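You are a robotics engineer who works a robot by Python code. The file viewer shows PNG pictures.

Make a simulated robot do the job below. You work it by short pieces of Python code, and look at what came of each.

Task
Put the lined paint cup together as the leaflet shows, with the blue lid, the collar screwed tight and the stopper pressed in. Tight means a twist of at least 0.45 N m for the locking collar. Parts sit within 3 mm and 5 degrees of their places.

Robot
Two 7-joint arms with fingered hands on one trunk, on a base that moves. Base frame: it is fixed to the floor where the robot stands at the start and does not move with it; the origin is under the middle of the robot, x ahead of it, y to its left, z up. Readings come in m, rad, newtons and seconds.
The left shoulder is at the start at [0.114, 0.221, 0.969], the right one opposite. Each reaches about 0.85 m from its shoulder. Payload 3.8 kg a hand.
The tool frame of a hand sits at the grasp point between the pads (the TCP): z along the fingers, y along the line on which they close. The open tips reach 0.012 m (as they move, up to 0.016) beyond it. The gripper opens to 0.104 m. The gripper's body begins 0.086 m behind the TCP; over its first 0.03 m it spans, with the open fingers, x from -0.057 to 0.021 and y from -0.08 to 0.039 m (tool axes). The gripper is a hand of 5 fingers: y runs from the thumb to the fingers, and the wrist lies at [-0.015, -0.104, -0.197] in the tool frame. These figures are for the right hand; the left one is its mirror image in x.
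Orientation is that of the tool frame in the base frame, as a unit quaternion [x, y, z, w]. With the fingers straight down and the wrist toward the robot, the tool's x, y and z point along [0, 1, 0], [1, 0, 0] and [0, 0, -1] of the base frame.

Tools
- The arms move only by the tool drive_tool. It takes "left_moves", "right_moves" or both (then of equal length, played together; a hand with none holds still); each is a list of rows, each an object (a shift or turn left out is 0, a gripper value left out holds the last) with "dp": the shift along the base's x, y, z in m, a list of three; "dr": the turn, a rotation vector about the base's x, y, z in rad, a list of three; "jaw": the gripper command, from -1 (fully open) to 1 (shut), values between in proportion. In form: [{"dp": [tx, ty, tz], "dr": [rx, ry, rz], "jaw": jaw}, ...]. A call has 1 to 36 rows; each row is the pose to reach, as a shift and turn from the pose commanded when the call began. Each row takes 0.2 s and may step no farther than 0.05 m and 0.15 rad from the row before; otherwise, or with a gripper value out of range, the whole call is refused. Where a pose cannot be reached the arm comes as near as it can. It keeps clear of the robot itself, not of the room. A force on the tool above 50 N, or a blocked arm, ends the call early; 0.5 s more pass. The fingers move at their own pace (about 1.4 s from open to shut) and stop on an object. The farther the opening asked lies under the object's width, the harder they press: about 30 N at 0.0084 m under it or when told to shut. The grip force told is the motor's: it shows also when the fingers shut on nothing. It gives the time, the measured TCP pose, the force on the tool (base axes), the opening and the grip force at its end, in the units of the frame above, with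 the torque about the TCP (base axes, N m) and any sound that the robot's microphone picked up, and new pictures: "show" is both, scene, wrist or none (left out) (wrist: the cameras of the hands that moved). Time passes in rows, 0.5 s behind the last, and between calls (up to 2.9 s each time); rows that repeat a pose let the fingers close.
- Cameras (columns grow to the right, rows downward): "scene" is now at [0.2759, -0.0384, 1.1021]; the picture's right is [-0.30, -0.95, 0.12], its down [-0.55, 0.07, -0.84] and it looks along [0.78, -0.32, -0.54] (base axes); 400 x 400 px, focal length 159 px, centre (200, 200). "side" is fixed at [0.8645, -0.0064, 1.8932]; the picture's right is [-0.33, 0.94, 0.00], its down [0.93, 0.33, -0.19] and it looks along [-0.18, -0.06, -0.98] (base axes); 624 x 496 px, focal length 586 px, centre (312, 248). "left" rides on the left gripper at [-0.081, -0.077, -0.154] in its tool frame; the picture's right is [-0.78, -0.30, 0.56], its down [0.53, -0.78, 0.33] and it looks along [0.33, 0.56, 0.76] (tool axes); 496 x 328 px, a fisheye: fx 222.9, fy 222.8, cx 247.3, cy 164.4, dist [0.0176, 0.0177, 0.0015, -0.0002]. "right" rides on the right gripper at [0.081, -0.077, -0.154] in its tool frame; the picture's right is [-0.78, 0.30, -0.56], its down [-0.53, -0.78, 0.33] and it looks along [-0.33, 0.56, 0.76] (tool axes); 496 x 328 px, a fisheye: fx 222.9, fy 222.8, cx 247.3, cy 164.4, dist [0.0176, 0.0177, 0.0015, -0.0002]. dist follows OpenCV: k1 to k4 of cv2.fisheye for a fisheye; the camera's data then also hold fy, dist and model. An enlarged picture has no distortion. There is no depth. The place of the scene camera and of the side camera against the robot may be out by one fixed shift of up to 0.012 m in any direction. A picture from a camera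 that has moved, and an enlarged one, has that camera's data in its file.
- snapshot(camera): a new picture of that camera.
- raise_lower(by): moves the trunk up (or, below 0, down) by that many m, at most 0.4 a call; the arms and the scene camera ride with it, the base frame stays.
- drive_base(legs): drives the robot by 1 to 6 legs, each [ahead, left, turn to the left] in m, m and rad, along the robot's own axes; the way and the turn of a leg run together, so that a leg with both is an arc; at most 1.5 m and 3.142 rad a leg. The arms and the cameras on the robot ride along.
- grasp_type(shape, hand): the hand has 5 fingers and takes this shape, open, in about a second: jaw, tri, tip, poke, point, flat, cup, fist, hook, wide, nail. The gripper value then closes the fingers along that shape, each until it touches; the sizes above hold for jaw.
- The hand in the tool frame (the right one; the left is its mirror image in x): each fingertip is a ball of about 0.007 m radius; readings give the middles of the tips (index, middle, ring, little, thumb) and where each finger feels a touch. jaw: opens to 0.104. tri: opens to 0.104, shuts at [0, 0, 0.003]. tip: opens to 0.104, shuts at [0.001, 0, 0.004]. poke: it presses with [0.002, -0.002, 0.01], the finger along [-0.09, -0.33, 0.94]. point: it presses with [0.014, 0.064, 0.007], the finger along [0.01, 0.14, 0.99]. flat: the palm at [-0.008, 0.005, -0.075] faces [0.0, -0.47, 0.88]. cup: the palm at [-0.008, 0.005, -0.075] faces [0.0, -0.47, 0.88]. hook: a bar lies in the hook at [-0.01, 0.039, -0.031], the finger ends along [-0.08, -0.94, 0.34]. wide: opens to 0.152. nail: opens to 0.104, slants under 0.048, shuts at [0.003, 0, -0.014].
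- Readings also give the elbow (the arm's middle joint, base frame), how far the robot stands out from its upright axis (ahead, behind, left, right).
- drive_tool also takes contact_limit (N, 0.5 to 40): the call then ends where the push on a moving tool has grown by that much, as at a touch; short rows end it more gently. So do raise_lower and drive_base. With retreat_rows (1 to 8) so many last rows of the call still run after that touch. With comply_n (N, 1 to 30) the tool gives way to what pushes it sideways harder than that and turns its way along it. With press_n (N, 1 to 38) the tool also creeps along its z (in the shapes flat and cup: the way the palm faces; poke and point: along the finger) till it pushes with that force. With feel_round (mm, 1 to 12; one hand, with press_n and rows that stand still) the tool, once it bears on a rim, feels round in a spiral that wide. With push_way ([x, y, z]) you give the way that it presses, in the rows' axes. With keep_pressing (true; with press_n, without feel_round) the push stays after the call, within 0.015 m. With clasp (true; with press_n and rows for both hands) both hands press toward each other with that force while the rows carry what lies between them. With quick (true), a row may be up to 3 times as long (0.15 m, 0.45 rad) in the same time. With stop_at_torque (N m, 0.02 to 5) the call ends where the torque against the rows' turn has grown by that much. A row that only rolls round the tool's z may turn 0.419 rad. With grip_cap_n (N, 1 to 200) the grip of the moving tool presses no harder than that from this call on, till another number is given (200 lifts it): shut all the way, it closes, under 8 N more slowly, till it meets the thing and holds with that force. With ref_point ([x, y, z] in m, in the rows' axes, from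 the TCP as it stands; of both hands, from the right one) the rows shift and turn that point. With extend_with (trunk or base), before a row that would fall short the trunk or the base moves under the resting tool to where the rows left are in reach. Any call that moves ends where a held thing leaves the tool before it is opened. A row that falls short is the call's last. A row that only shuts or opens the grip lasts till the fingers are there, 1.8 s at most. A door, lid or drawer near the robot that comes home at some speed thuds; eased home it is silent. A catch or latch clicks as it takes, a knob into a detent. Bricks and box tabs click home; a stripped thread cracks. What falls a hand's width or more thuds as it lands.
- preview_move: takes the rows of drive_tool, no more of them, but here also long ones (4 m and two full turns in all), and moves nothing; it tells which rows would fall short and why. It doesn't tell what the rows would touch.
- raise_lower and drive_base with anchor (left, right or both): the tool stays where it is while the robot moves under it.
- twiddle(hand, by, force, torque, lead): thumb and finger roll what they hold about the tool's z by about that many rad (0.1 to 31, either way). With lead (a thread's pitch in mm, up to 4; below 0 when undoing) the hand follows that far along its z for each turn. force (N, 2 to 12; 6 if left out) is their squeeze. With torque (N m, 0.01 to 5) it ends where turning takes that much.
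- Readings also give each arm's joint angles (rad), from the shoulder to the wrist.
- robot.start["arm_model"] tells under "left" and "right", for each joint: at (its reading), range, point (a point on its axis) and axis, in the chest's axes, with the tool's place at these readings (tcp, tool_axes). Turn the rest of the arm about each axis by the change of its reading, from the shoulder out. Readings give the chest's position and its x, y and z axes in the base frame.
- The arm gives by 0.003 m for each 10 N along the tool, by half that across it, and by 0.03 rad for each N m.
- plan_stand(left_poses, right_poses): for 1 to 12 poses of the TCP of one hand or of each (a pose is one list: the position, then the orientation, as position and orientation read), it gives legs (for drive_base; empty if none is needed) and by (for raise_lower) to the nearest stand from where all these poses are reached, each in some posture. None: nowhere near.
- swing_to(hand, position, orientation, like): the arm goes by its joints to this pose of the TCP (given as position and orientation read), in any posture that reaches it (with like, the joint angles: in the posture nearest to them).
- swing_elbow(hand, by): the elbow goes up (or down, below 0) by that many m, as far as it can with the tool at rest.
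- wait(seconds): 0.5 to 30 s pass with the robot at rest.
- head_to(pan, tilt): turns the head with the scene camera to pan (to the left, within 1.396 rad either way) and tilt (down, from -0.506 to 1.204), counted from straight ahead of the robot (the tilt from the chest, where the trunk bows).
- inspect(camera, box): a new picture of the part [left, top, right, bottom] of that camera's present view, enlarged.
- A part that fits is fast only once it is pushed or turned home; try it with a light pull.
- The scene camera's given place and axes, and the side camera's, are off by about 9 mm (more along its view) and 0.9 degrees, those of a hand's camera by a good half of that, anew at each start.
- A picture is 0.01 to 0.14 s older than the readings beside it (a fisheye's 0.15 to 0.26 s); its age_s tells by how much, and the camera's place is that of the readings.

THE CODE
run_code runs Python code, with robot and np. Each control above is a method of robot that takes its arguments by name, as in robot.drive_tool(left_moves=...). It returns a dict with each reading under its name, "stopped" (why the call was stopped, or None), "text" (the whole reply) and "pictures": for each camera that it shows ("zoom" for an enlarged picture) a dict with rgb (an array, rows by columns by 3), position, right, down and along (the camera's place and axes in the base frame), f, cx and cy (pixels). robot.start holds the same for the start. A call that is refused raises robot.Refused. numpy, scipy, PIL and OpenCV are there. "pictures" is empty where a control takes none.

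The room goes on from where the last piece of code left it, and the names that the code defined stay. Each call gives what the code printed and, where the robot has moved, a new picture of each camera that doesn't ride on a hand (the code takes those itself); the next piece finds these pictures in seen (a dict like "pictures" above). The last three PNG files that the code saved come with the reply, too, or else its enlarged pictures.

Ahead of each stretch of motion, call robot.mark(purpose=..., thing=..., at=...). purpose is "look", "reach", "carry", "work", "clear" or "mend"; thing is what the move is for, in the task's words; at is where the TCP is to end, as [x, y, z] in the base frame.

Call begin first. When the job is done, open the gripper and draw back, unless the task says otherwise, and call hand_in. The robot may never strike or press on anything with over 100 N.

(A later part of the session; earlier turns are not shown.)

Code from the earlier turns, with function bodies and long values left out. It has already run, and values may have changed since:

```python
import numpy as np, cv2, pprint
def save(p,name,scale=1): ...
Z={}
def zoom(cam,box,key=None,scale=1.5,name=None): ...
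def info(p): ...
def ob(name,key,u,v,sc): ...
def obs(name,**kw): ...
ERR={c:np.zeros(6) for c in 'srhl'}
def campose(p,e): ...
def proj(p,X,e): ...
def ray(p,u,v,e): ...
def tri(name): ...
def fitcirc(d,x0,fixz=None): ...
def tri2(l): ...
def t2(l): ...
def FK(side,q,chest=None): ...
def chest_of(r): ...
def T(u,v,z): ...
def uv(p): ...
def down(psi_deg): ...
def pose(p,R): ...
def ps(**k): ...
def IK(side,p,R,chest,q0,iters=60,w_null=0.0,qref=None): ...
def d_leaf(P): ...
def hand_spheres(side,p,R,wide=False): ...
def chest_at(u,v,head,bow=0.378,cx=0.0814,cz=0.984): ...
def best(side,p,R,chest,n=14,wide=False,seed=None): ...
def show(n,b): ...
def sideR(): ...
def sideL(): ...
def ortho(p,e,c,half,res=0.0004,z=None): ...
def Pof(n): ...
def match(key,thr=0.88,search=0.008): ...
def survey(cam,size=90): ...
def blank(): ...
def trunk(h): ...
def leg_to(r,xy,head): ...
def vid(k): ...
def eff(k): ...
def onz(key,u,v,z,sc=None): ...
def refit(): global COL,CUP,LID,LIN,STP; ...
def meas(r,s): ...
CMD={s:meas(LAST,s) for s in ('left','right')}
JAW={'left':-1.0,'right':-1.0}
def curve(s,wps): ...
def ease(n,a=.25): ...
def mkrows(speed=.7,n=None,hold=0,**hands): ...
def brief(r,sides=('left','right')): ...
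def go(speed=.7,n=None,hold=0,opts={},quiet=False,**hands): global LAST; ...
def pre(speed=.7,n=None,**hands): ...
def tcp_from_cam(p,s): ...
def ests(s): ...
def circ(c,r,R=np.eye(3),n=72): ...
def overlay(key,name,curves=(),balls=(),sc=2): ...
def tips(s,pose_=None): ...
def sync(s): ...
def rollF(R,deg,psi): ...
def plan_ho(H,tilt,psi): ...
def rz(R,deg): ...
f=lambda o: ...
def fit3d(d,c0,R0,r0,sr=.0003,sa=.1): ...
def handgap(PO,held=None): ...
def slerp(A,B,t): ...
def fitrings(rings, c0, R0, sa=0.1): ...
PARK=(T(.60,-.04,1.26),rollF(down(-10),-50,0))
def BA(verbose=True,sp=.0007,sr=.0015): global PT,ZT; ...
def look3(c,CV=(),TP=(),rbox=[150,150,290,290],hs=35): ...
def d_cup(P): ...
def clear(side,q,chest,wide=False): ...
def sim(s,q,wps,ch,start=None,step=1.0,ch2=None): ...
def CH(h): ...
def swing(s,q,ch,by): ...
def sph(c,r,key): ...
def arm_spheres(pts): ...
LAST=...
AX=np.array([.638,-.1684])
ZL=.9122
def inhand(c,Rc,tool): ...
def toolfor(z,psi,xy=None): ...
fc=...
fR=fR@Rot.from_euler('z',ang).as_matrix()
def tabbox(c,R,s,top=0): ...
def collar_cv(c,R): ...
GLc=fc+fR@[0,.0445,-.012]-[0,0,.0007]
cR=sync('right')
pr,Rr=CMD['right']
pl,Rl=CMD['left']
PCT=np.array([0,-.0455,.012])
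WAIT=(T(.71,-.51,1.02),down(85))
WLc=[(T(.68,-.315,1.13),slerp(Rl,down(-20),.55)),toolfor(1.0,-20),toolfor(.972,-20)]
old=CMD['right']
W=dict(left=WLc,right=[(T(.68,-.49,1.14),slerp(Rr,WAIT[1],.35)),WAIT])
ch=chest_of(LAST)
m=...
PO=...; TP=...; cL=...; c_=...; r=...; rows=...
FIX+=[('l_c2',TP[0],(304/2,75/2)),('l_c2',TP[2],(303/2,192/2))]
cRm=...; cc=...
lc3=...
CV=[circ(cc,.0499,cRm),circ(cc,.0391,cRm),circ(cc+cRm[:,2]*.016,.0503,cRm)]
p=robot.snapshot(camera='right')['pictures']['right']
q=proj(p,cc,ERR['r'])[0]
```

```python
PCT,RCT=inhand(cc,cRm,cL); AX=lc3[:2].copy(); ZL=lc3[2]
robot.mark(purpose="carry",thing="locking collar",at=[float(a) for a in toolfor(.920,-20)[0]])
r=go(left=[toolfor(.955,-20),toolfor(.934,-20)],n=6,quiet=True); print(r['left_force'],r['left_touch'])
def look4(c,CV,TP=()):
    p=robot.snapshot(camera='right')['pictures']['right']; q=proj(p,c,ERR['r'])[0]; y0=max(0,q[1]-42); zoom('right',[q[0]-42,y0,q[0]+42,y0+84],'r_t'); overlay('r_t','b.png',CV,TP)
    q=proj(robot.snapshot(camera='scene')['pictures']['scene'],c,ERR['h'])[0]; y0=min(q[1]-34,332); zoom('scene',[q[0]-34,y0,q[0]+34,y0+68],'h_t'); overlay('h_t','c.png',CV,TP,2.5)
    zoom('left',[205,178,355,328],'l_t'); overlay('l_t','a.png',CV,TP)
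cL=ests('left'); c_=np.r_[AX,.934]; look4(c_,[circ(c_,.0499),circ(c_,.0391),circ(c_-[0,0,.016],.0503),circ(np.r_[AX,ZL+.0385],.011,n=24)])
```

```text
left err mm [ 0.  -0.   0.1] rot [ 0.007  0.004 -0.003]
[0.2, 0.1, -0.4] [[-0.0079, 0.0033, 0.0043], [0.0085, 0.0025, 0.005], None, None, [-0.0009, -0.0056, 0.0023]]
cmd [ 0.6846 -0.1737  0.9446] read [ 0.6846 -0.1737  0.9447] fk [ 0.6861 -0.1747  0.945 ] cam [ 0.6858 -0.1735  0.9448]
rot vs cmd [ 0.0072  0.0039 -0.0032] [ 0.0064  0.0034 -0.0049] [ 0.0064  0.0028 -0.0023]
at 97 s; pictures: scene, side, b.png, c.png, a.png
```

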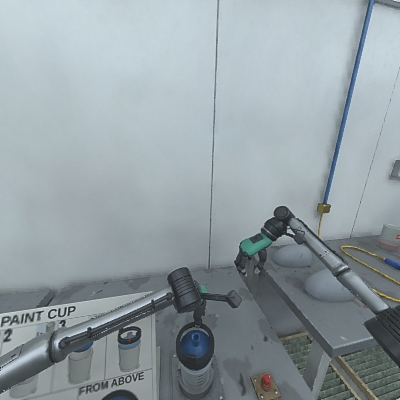

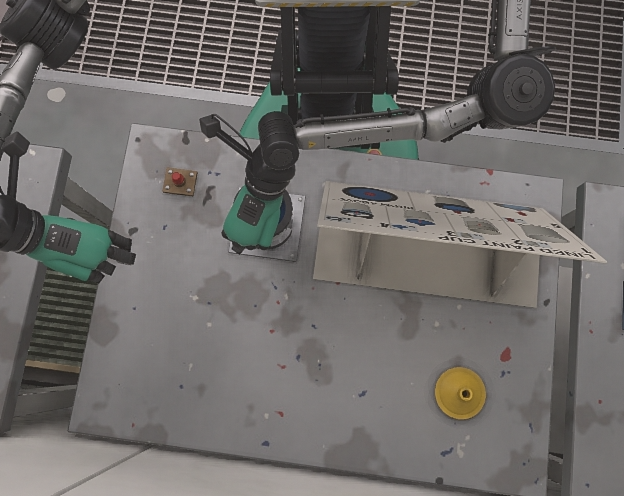

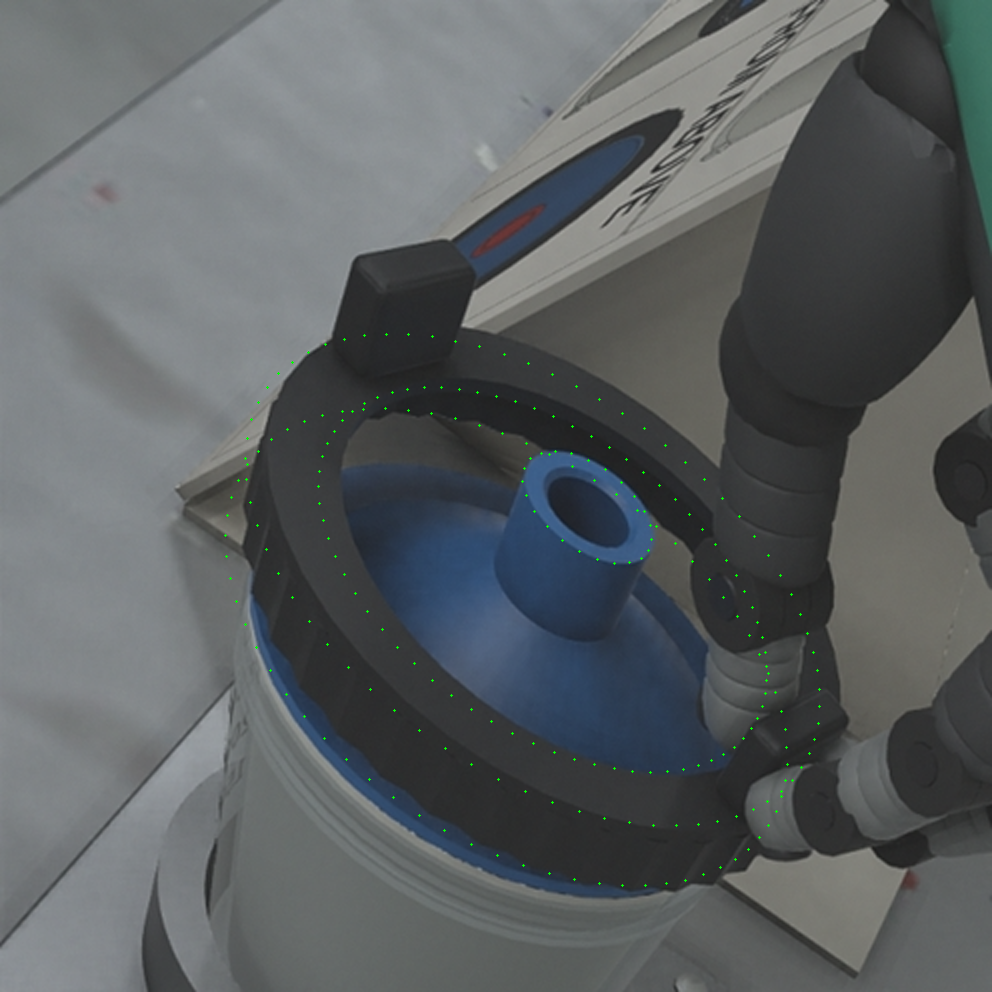

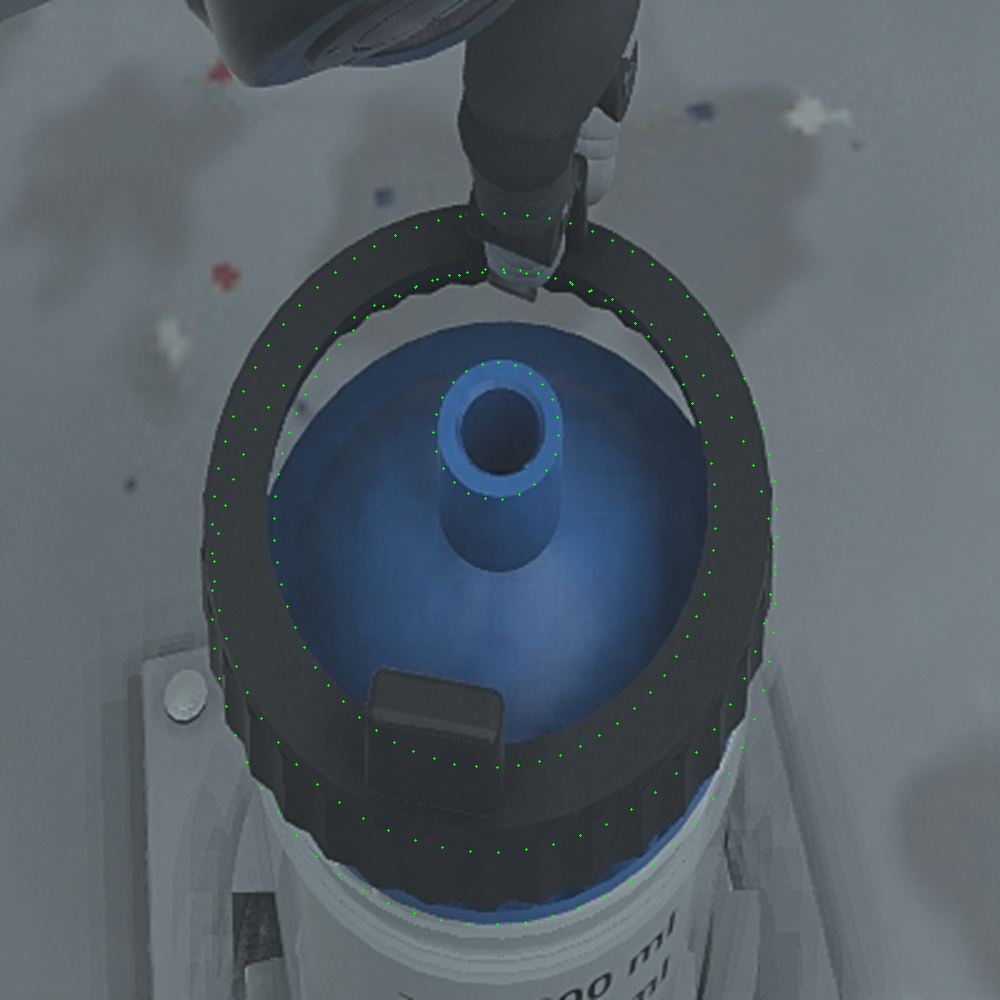

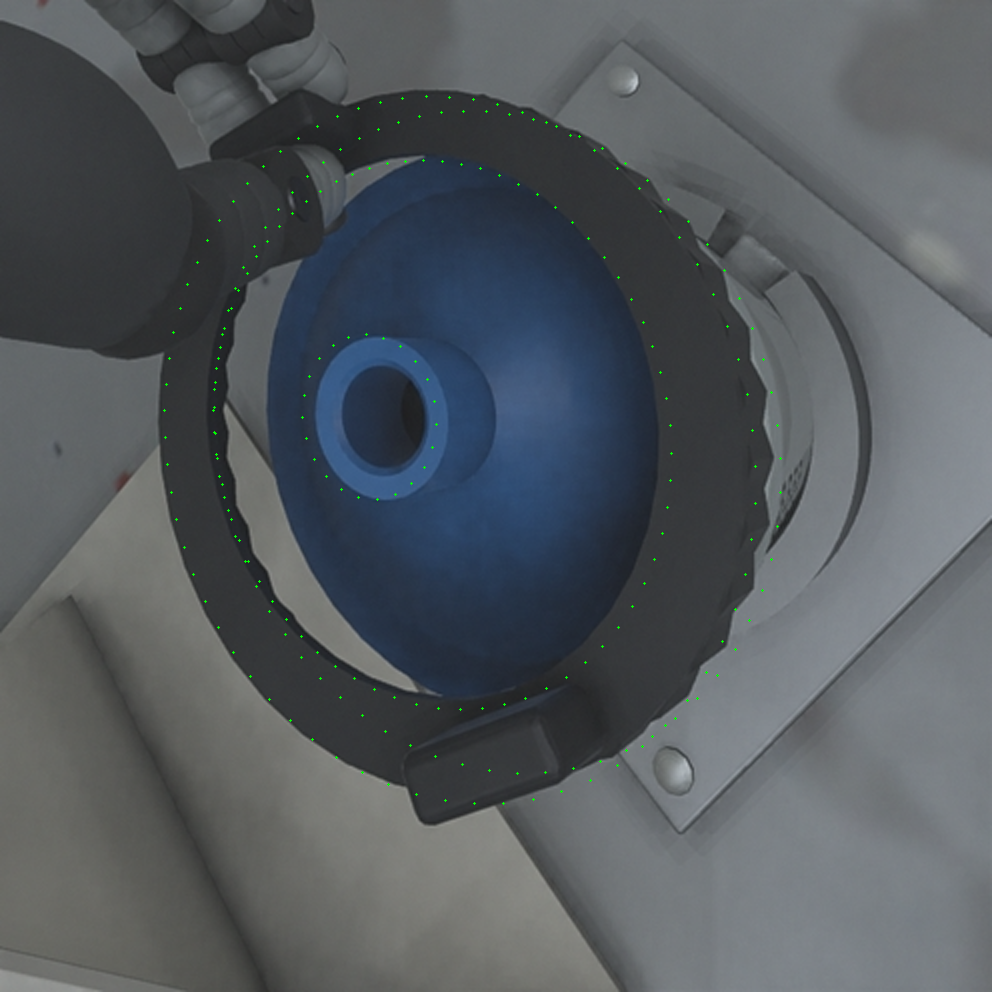

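```python
Z['l_c3']=Z['l_t'];Z['h_c3']=Z['h_t'];Z['r_c3']=Z['r_t']
print(survey('left',100),survey('scene',68),survey('right',100),match('h_c3')); BA(False)
cc,cRm=fitrings([(0,.0499,{'l_c3':[(430,89),(159,420),(250,685),(370,778)],'h_c3':[(203,520),(772,500),(400,222),(640,243),(330,266)],'r_c3':[(500,334),(640,409),(720,468),(840,700),(305,357)]}),
 (0,.0391,{'l_c3':[(410,155),(659,430),(460,696),(590,242),(300,640)],'h_c3':[(268,495),(708,470),(600,710),(330,680)],'r_c3':[(341,490),(400,610),(520,712),(690,776)]}),
 (.016,.0503,{'l_c3':[(773,455),(727,640)],'h_c3':[(497,912),(388,892),(636,862)],'r_c3':[(665,890),(555,872),(410,797),(270,650)]})],c_,down(-20))
lc3,_=fitrings([(0,.0452,{'l_c3':[(267,410),(400,166),(370,660)],'h_c3':[(505,321),(380,356),(640,372)],'r_c3':[(420,464),(680,615)]}),
 (-.0385,.011,{'l_c3':[(315,415),(380,337),(448,420),(385,500)],'h_c3':[(438,430),(500,360),(563,430),(500,496)],'r_c3':[(524,485),(560,451),(654,530),(620,563)]})],np.r_[AX,ZL],down(0),sa=.003)
cL=sync('left'); print('collar - lid',cc-lc3,'in tool',(cc-cL[0])@cL[1],cRm[:,2]@cL[1])
CV=[circ(cc,.0499,cRm),circ(cc,.0391,cRm),circ(cc+cRm[:,2]*.016,.0503,cRm),circ(lc3,.0452)]
overlay('l_c3','a.png',CV); overlay('r_c3','b.png',CV); overlay('h_c3','c.png',CV,[],2.5)
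```

```text
16 10 44 4
fit [ 0.6393 -0.1665  0.9358] axis [-0.0142  0.0018 -0.9999] res mm [-1.8 -0.5 -0.5 -0.2 -0.8 -0.4  0.4 -1.1  1.2 -1.5 -0.2 -1.3 -1.6 -0.1 -1.3  0.2  1.8 -0.9 -0.1 -0.2 -0.   0.3 -0.8  1.1  2.2  2.5 -1.6 -0.5  0.4 -1.7 -1.2
 -1.6 -1.6 -0.8 -0.5 -1.3]
fit [ 0.638  -0.1683  0.912 ] axis [-0.001   0.0005 -1.    ] res mm [ 0.4 -0.1 -1.5 -0.2 -0.3  0.3  0.3  1.1  0.2  0.1 -0.3 -0.1  0.2 -0.1 -0.2  0.4 -0.   0.  -0.3 -0. ]
collar - lid [0.0013 0.0017 0.0238] in tool [ 0.0008 -0.0465  0.0108] [0.0072 0.0229 0.9997]
at 97 s; pictures: a.png, b.png, c.png
```

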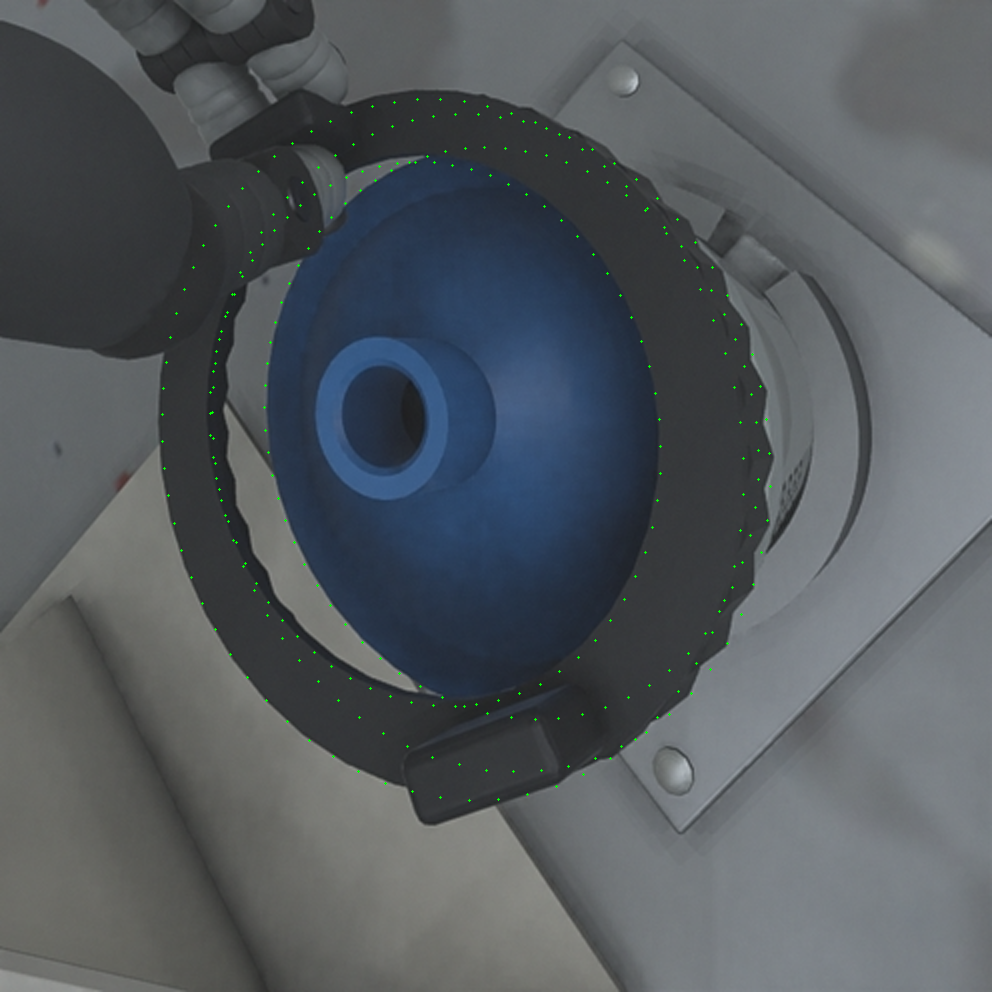

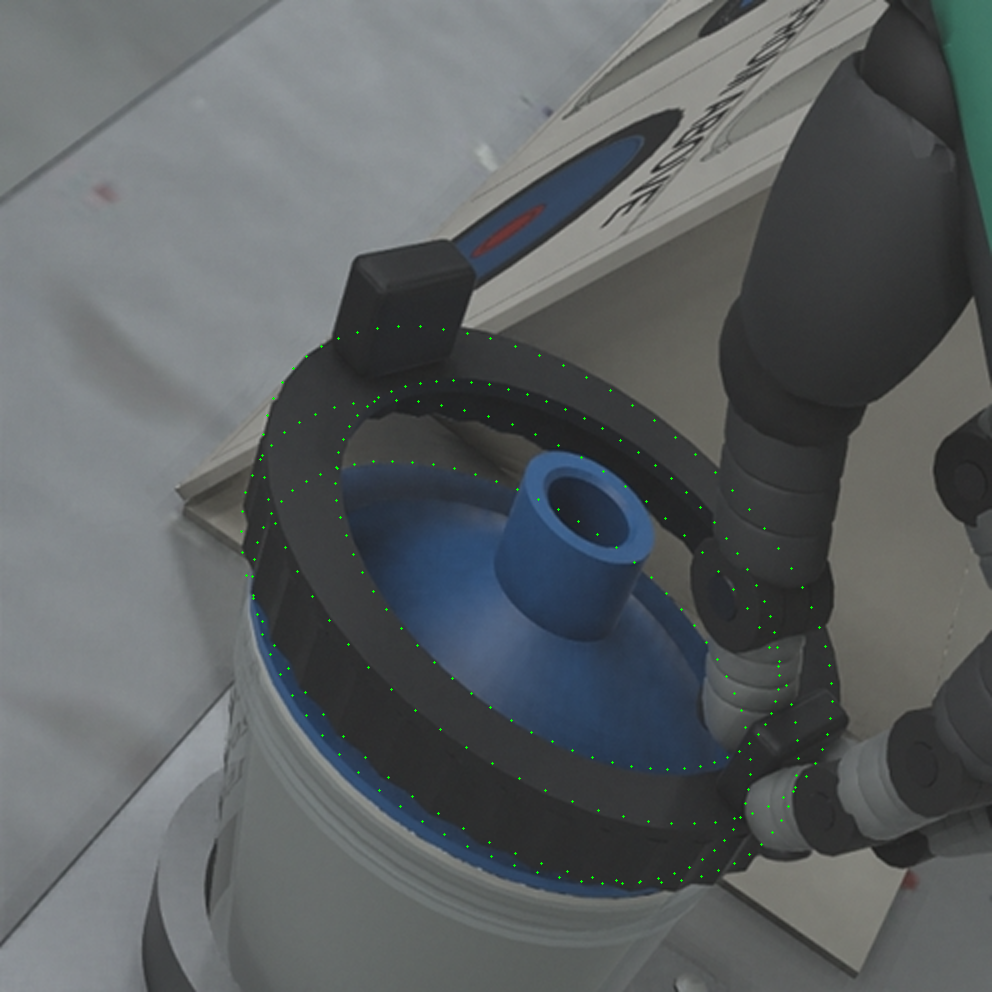

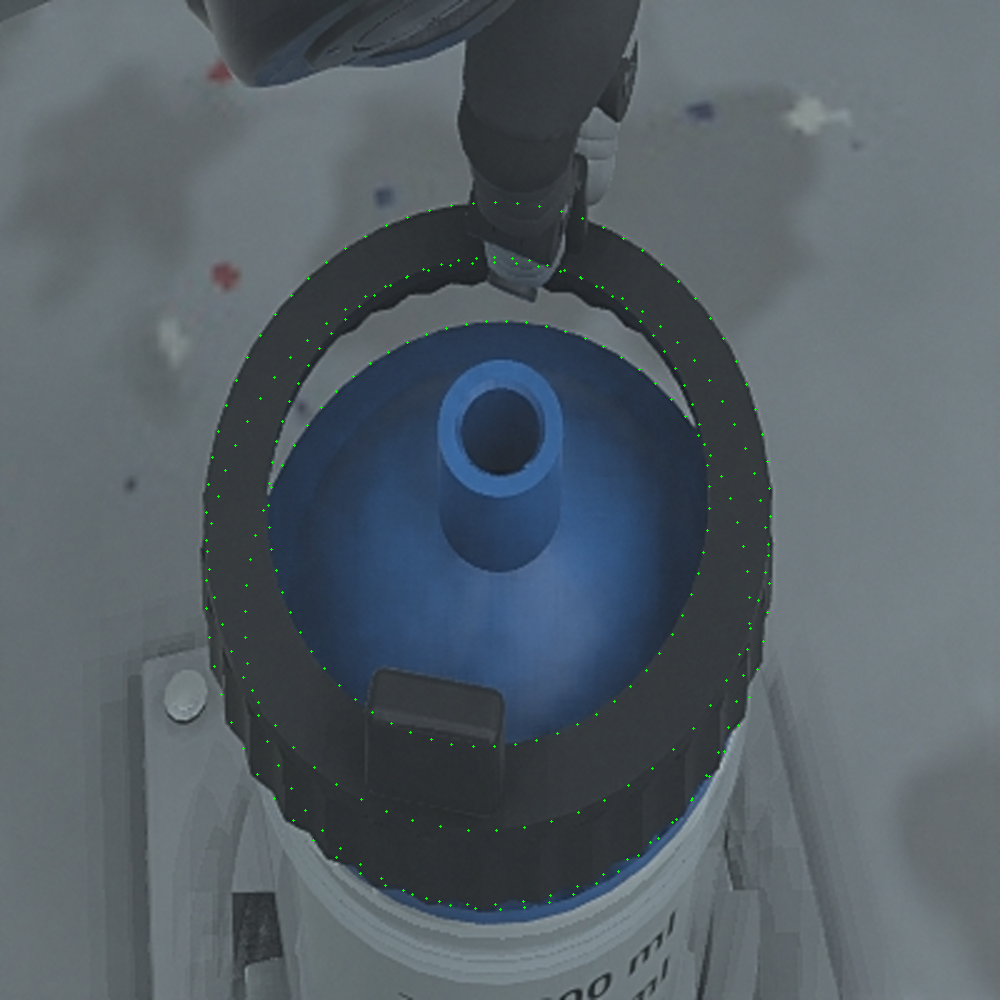

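```python
cc2=cc+[.0006,-.0003,-.0005]; PCT,RCT=inhand(cc2,cRm,cL); AX=lc3[:2].copy(); ZL=lc3[2]
r=go(left=[toolfor(.931,-20),toolfor(.9205,-20)],n=7,opts=dict(contact_limit=2.5))
cL=ests('left'); c_=np.r_[AX,.921]; look4(c_,[circ(c_,.0499),circ(c_,.0391),circ(c_-[0,0,.016],.0503),circ(np.r_[AX,ZL+.0385],.011,n=24)])
```

```text
left err mm [-0.5 -0.   0.6] rot [0.    0.005 0.007]
t 98.3 stopped: None
   left_position: [0.6831, -0.1752, 0.9313]
   left_orientation: [0.752, 0.659, -0.012, -0.008]
   left_force: [0.2, 0.2, 0.9]
   left_wrist_torque: [-0.04, 0.0, 0.01]
   left_gripper_width: 0.0015
   left_grip_force: 16.0
   left_shape: tri
   left_fingertips: [[-0.0082, 0.0064, 0.0037], [0.0081, 0.0083, 0.0035], [0.0247, -0.0045, -0.0661], [0.0365, -0.0048, -0.071], [0.0, -0.0105, 0.0026]]
   left_touch: [[-0.0077, 0.0027, 0.004], [0.0079, 0.0029, 0.0036], -, -, [0.0003, -0.0041, 0.0028]]
   left_joint angles: [1.267, 0.124, -1.48, 1.592, 0.691, -1.267, 1.026]
   left_elbow: [0.4093, 0.1319, 1.1281]
   left joints allow a turn about the tool's z of: [1.92, -1.396]
   chest position: [0.1961, -0.1911, 1.2309]
cmd [ 0.6836 -0.1752  0.9307] read [ 0.6831 -0.1752  0.9313] fk [ 0.6846 -0.1749  0.9309] cam [ 0.683  -0.176   0.9303]
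rot vs cmd [0.0003 0.005  0.0069] [0.0017 0.0042 0.0065] [0.0027 0.0059 0.0068]
at 98 s; pictures: scene, side, b.png, c.png, a.png
```

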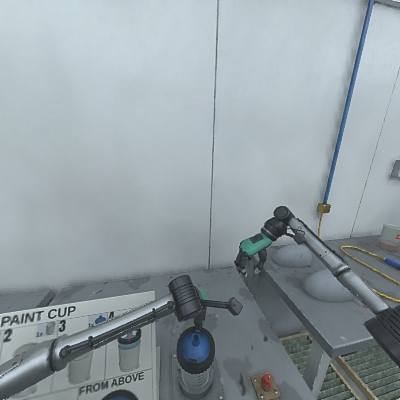

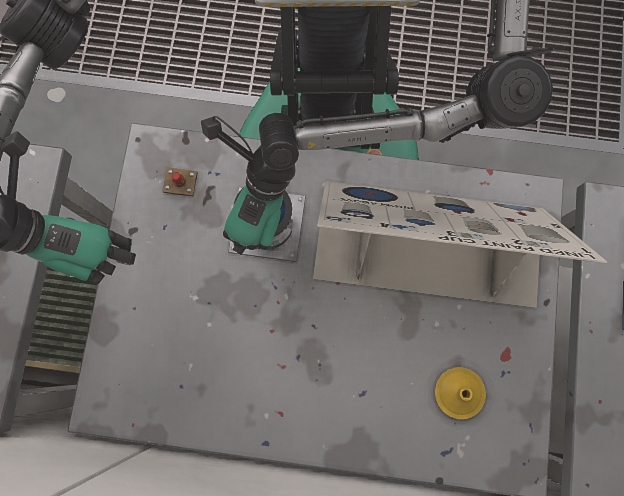

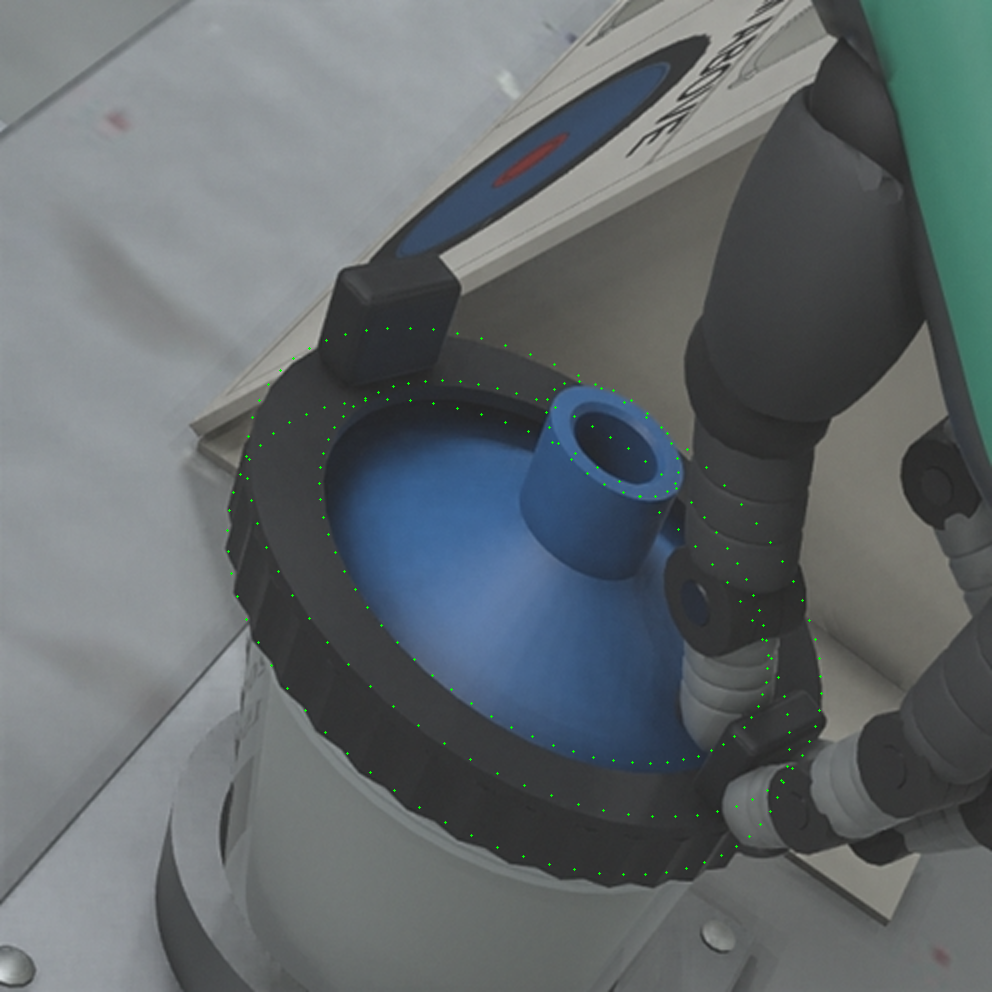

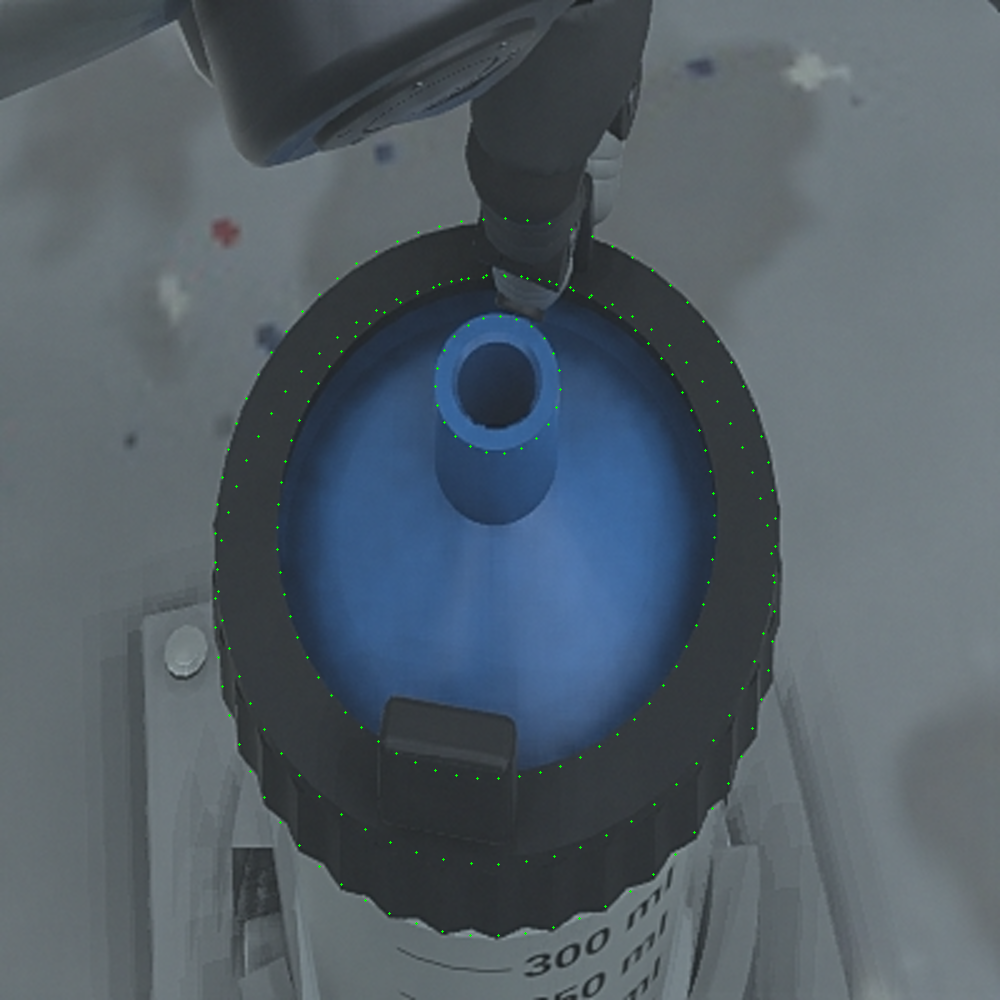

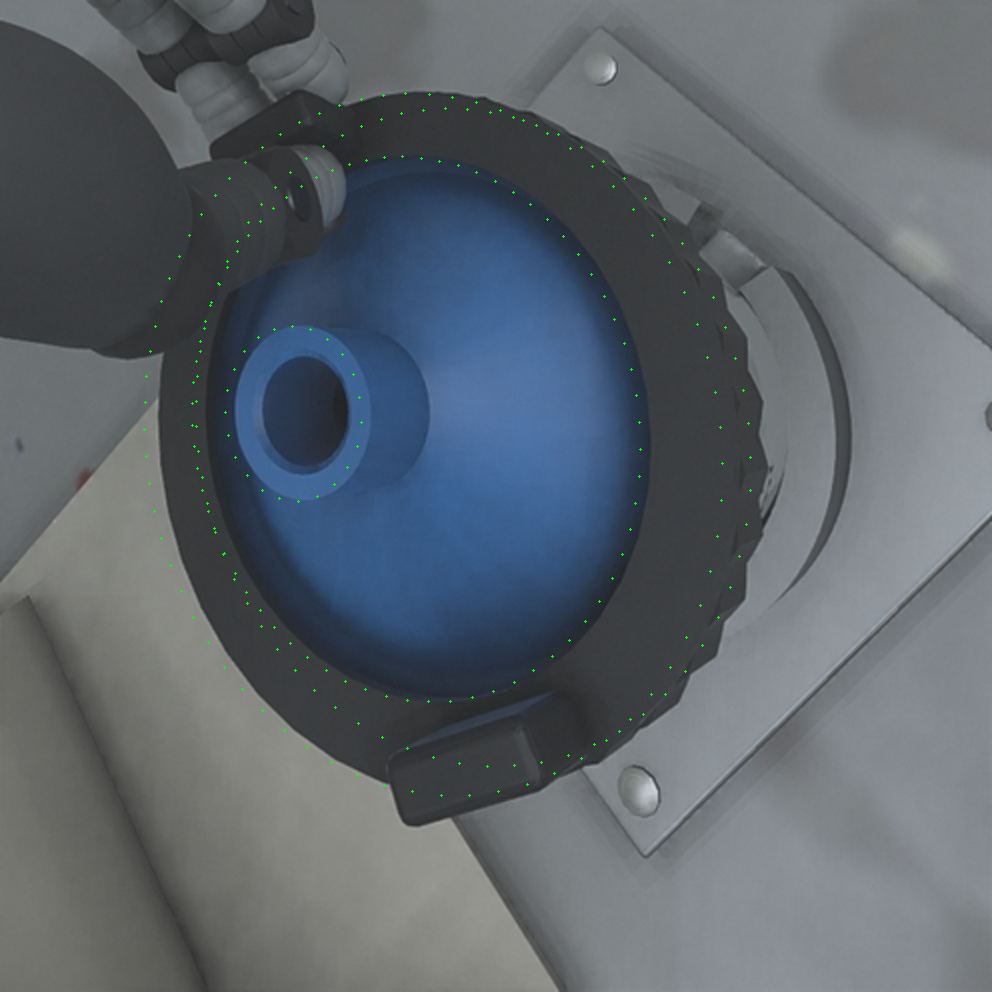

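```python
pl,Rl=CMD['left']; o_=down(-20)[:,1]*.0015
robot.mark(purpose="clear",thing="locking collar",at=[float(a) for a in PARK[0]])
r=go(left=[(pl+o_,Rl,0.70)],n=1,hold=2,quiet=True); print(r['left_gripper_width'],r.get('left_touch'),r['left_force'])
W=dict(left=[(pl+o_+[0,0,.03],Rl),(pl+o_+[0,0,.06],Rl),(T(.585,-.285,1.12),rollF(down(-20),-20,0)),(PARK[0]+[0,0,.02],PARK[1])])
print(sim('left',np.array(LAST['left_joint angles']),W['left'],chest_of(LAST))[1])
if r['left_gripper_width']>.011:
    r=go(speed=.75,**W)
    c_=np.r_[AX,.918]; CV=[circ(c_,.0499),circ(c_,.0391),circ(c_-[0,0,.016],.0503),circ(np.r_[AX,ZL+.0385],.011,n=24)]
    look4(c_,CV); zoom('side',[212,170,316,254],'s_t'); overlay('s_t','a.png',CV)
```

```text
left err mm [-0.7 -1.1 -0.1] rot [0.002 0.006 0.007]
0.0145 None [-0.6, -0.8, 0.2]
trav 2.122 marg 0.369 err 0.000 leaf 0.057 wall 0.299 head 0.140 cup 0.168 next 0.314 elb [0.29 0.25 1.16] q [ 1.09  0.98 -0.41  1.95  1.73 -1.21  0.82]
left err mm [-1.2  1.6 -1.4] rot [-0.002  0.005 -0.003]
t 103.3 stopped: None
   left_position: [0.5939, 0.0879, 1.2786]
   left_orientation: [0.629, 0.652, -0.239, 0.349]
   left_force: [0.9, -0.6, -0.3]
   left_wrist_torque: [0.01, -0.02, -0.01]
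   left_gripper_width: 0.0151
   left_grip_force: 0.0
   left_shape: tri
   left_fingertips: [[-0.009, 0.0154, 0.0038], [0.0089, 0.0153, 0.0039], [0.0251, -0.0071, -0.0559], [0.0365, -0.0074, -0.0619], [-0.0002, -0.0156, 0.0028]]
   left_joint angles: [1.079, 0.96, -0.396, 1.951, 1.717, -1.225, 0.822]
   left_elbow: [0.2308, 0.3081, 1.1567]
   left joints allow a turn about the tool's z of: [2.269, -2.443]
   chest position: [0.1961, -0.1894, 1.2289]
at 103 s; pictures: scene, side, b.png, c.png, a.png
```

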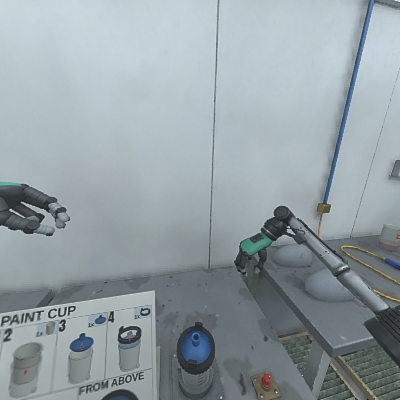

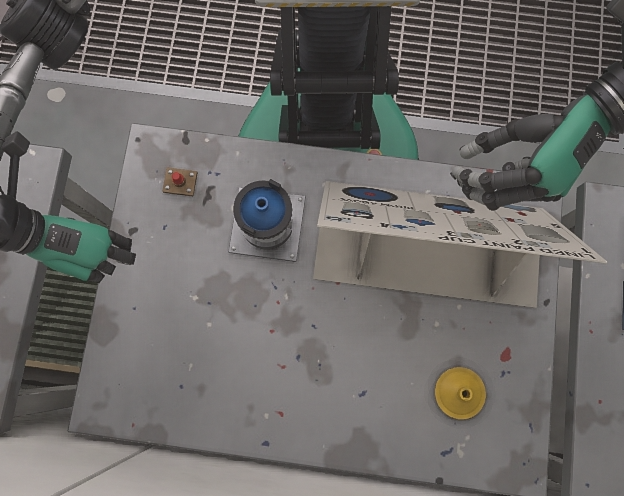

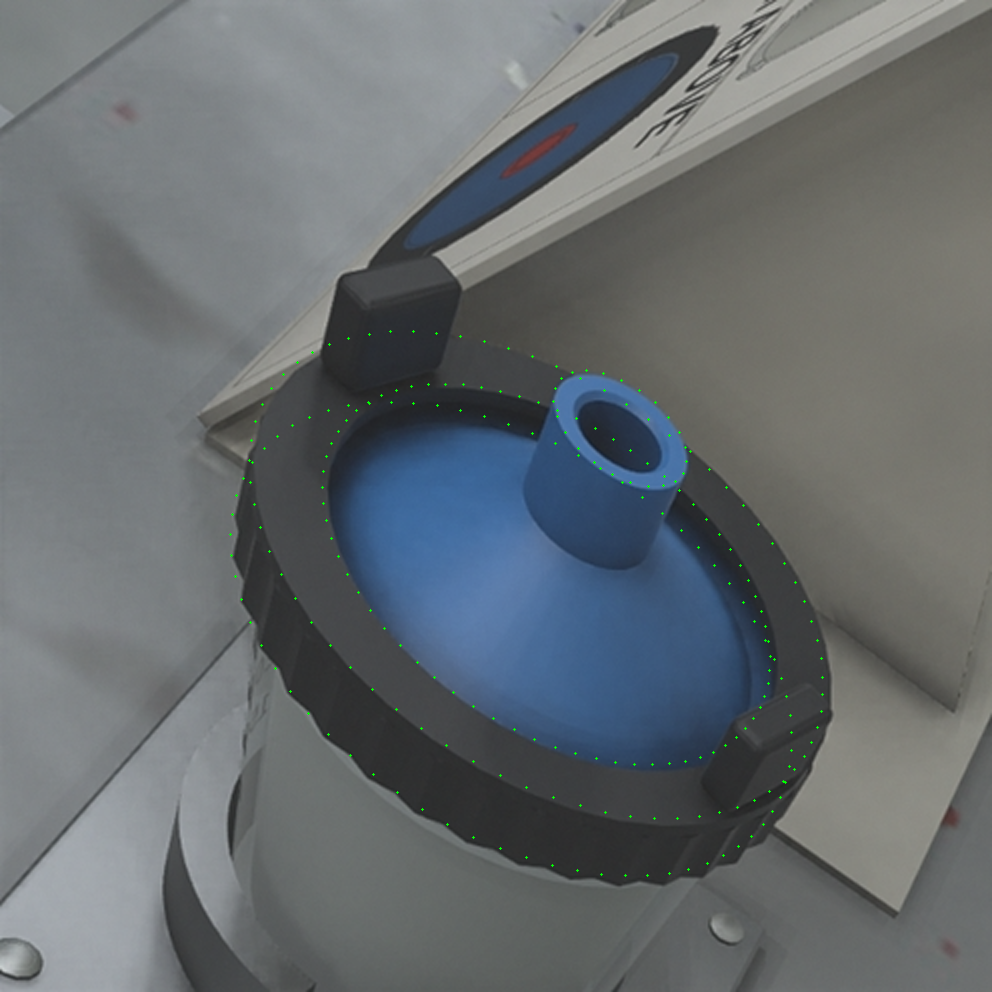

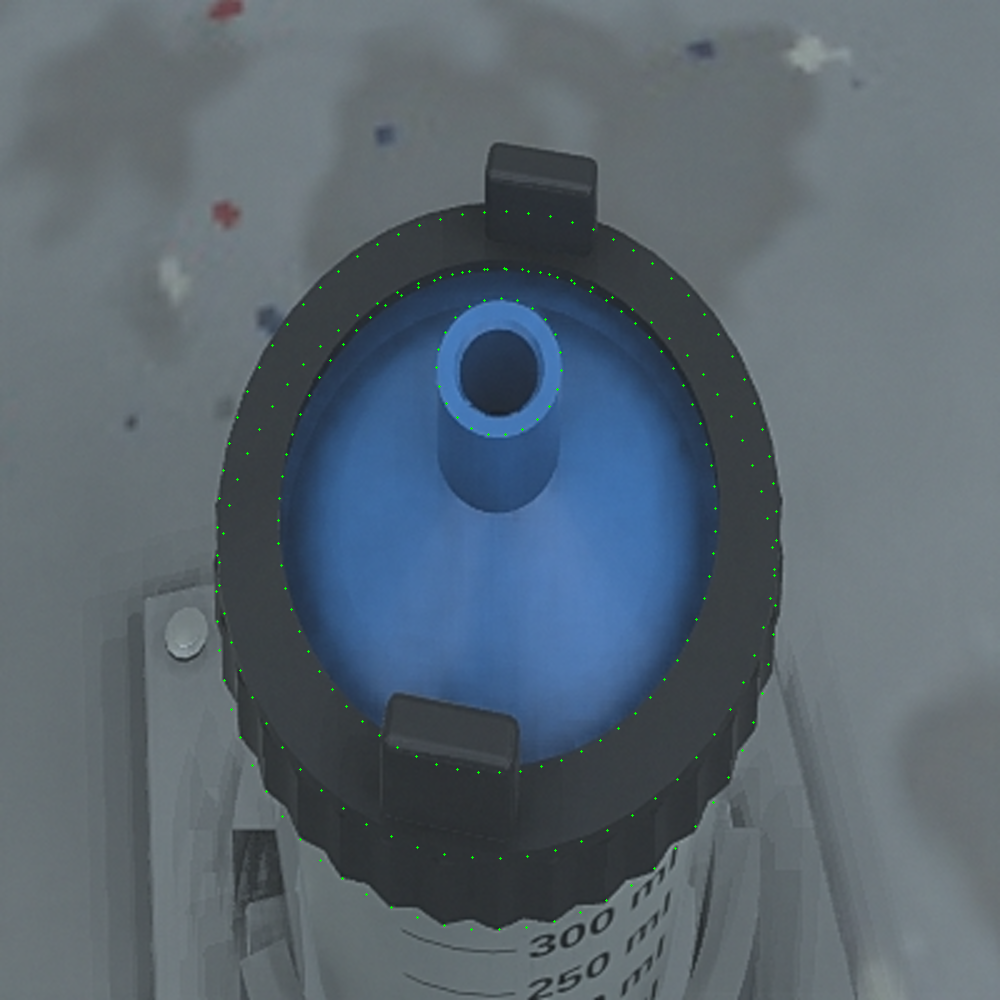

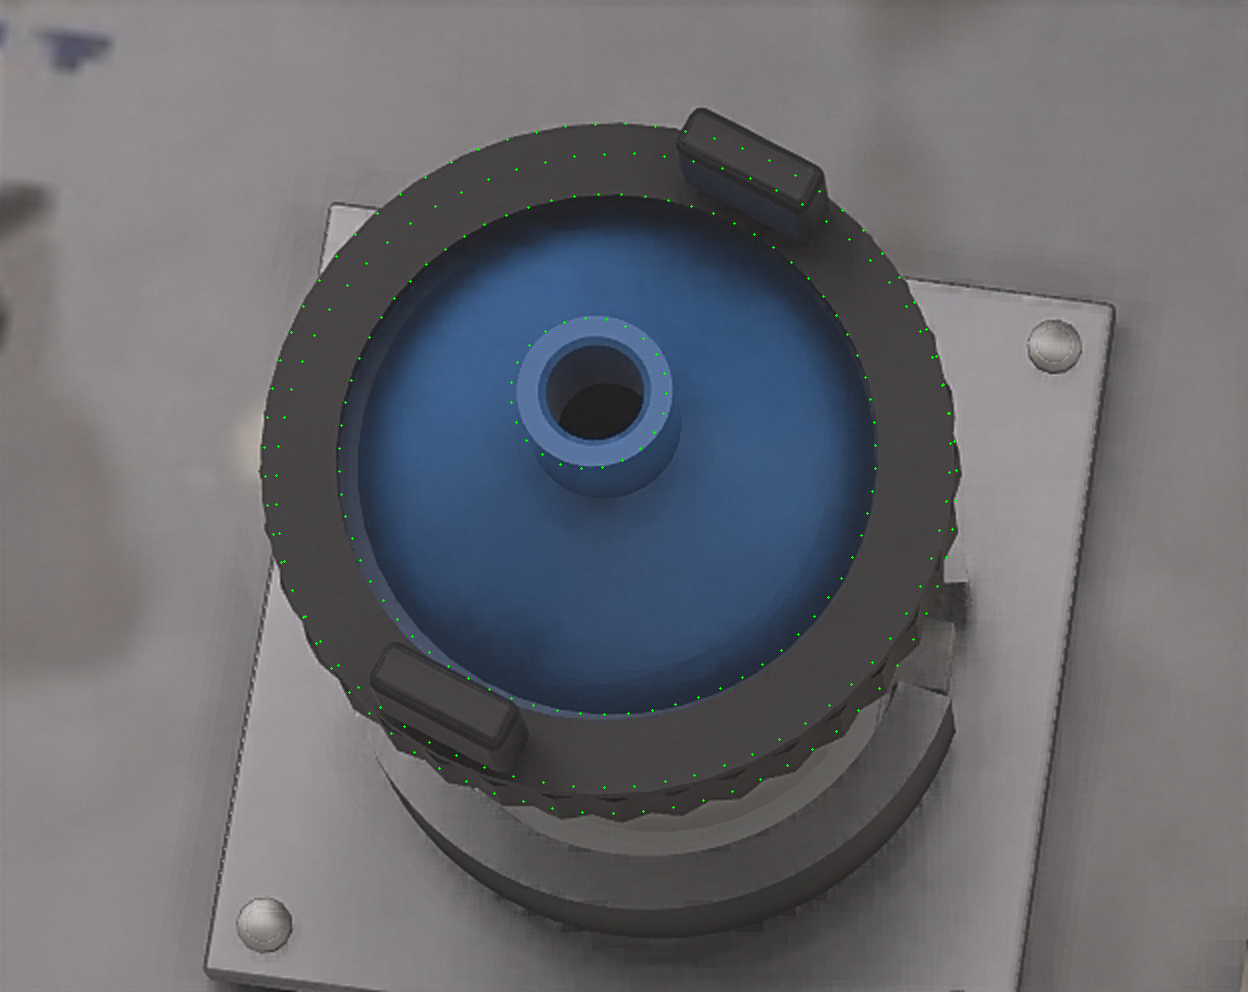

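```python
AX=np.array([.6385,-.1679]); PCT=np.array([-.004,0,-.004]); RCT=np.eye(3); ZC=.918
sync('right'); JAW['right']=-1.0
W=dict(right=[toolfor(.995,110,AX+T(.01,-.035,0)[:2])+(-0.56,),toolfor(.975,115)+(-0.56,),toolfor(ZC,115)+(-0.56,)])
ch=chest_of(LAST); q,o=sim('right',np.array(LAST['right_joint angles']),W['right'],ch); print(o)
print(sim('right',q,[toolfor(.918,50),toolfor(.918,-15)],ch,start=toolfor(ZC,115))[1])
rows,_=mkrows(.6,None,0,**W); t=robot.preview_move(**rows)['text']; print(t.split('\n')[0],len(rows['right_moves']))
if t.startswith('every row'):
    robot.mark(purpose="reach",thing="locking collar",at=[float(a) for a in toolfor(ZC,115)[0]])
    r=robot.grasp_type(shape="wide",hand="right")
    r=go(speed=.6,**W); cR=ests('right'); TP=tips('right',cR)
    print('axis in tool',(np.r_[AX,ZC]-cR[0])@cR[1],'tips to leaflet',d_leaf(TP).round(3))
    look3(c_,CV,TP,rbox=[140,105,330,295],hs=40)
```

```text
trav 0.990 marg 0.259 err 0.000 leaf 0.024 wall 0.260 head 0.343 cup 0.125 next 0.127 elb [ 0.39 -0.58  1.03] q [ 0.6   0.66 -0.54  1.77  1.46 -1.65 -1.16]
trav 3.101 marg 0.168 err 0.000 leaf 0.035 wall 0.324 head 0.251 cup 0.125 next 0.131 elb [ 0.31 -0.52  0.96] q [ 0.26  0.37 -0.59  2.23 -0.14 -1.84  0.98]
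every row is in reach 14
right err mm [-1.  -1.3 -0.9] rot [-0.006 -0.    -0.004]
t 107.6 stopped: None
   right_position: [0.6343, -0.1716, 0.9131]
   right_orientation: [-0.316, 0.949, -0.003, -0.001]
   right_force: [-0.8, 0.1, -1.3]
   right_wrist_torque: [0.0, 0.0, -0.02]
   right_gripper_width: 0.118
   right_grip_force: 0.1
   right_shape: wide
   right_fingertips: [[0.0063, 0.0668, -0.0023], [-0.0108, 0.0659, -0.0007], [-0.0271, 0.0666, -0.0044], [-0.0432, 0.0636, -0.024], [-0.0001, -0.067, -0.0025]]
   right_joint angles: [0.604, 0.66, -0.564, 1.766, 1.457, -1.632, -1.161]
   right_elbow: [0.5036, -0.4896, 1.0375]
   right joints allow a turn about the tool's z of: [2.967, -2.269]
   chest position: [0.1963, -0.1913, 1.2323]
cmd [ 0.6353 -0.1703  0.914 ] read [ 0.6343 -0.1716  0.9131] fk [ 0.6354 -0.1713  0.9129] cam [ 0.6344 -0.1692  0.913 ]
rot vs cmd [-0.0063 -0.     -0.004 ] [-0.0077 -0.0012 -0.0018] [-0.0046 -0.0014 -0.0013]
axis in tool [-0.004  -0.0015 -0.005 ] tips to leaflet [0.046 0.042 0.041 0.041 0.173]
at 108 s; pictures: scene, side, a.png, c.png, b.png
```

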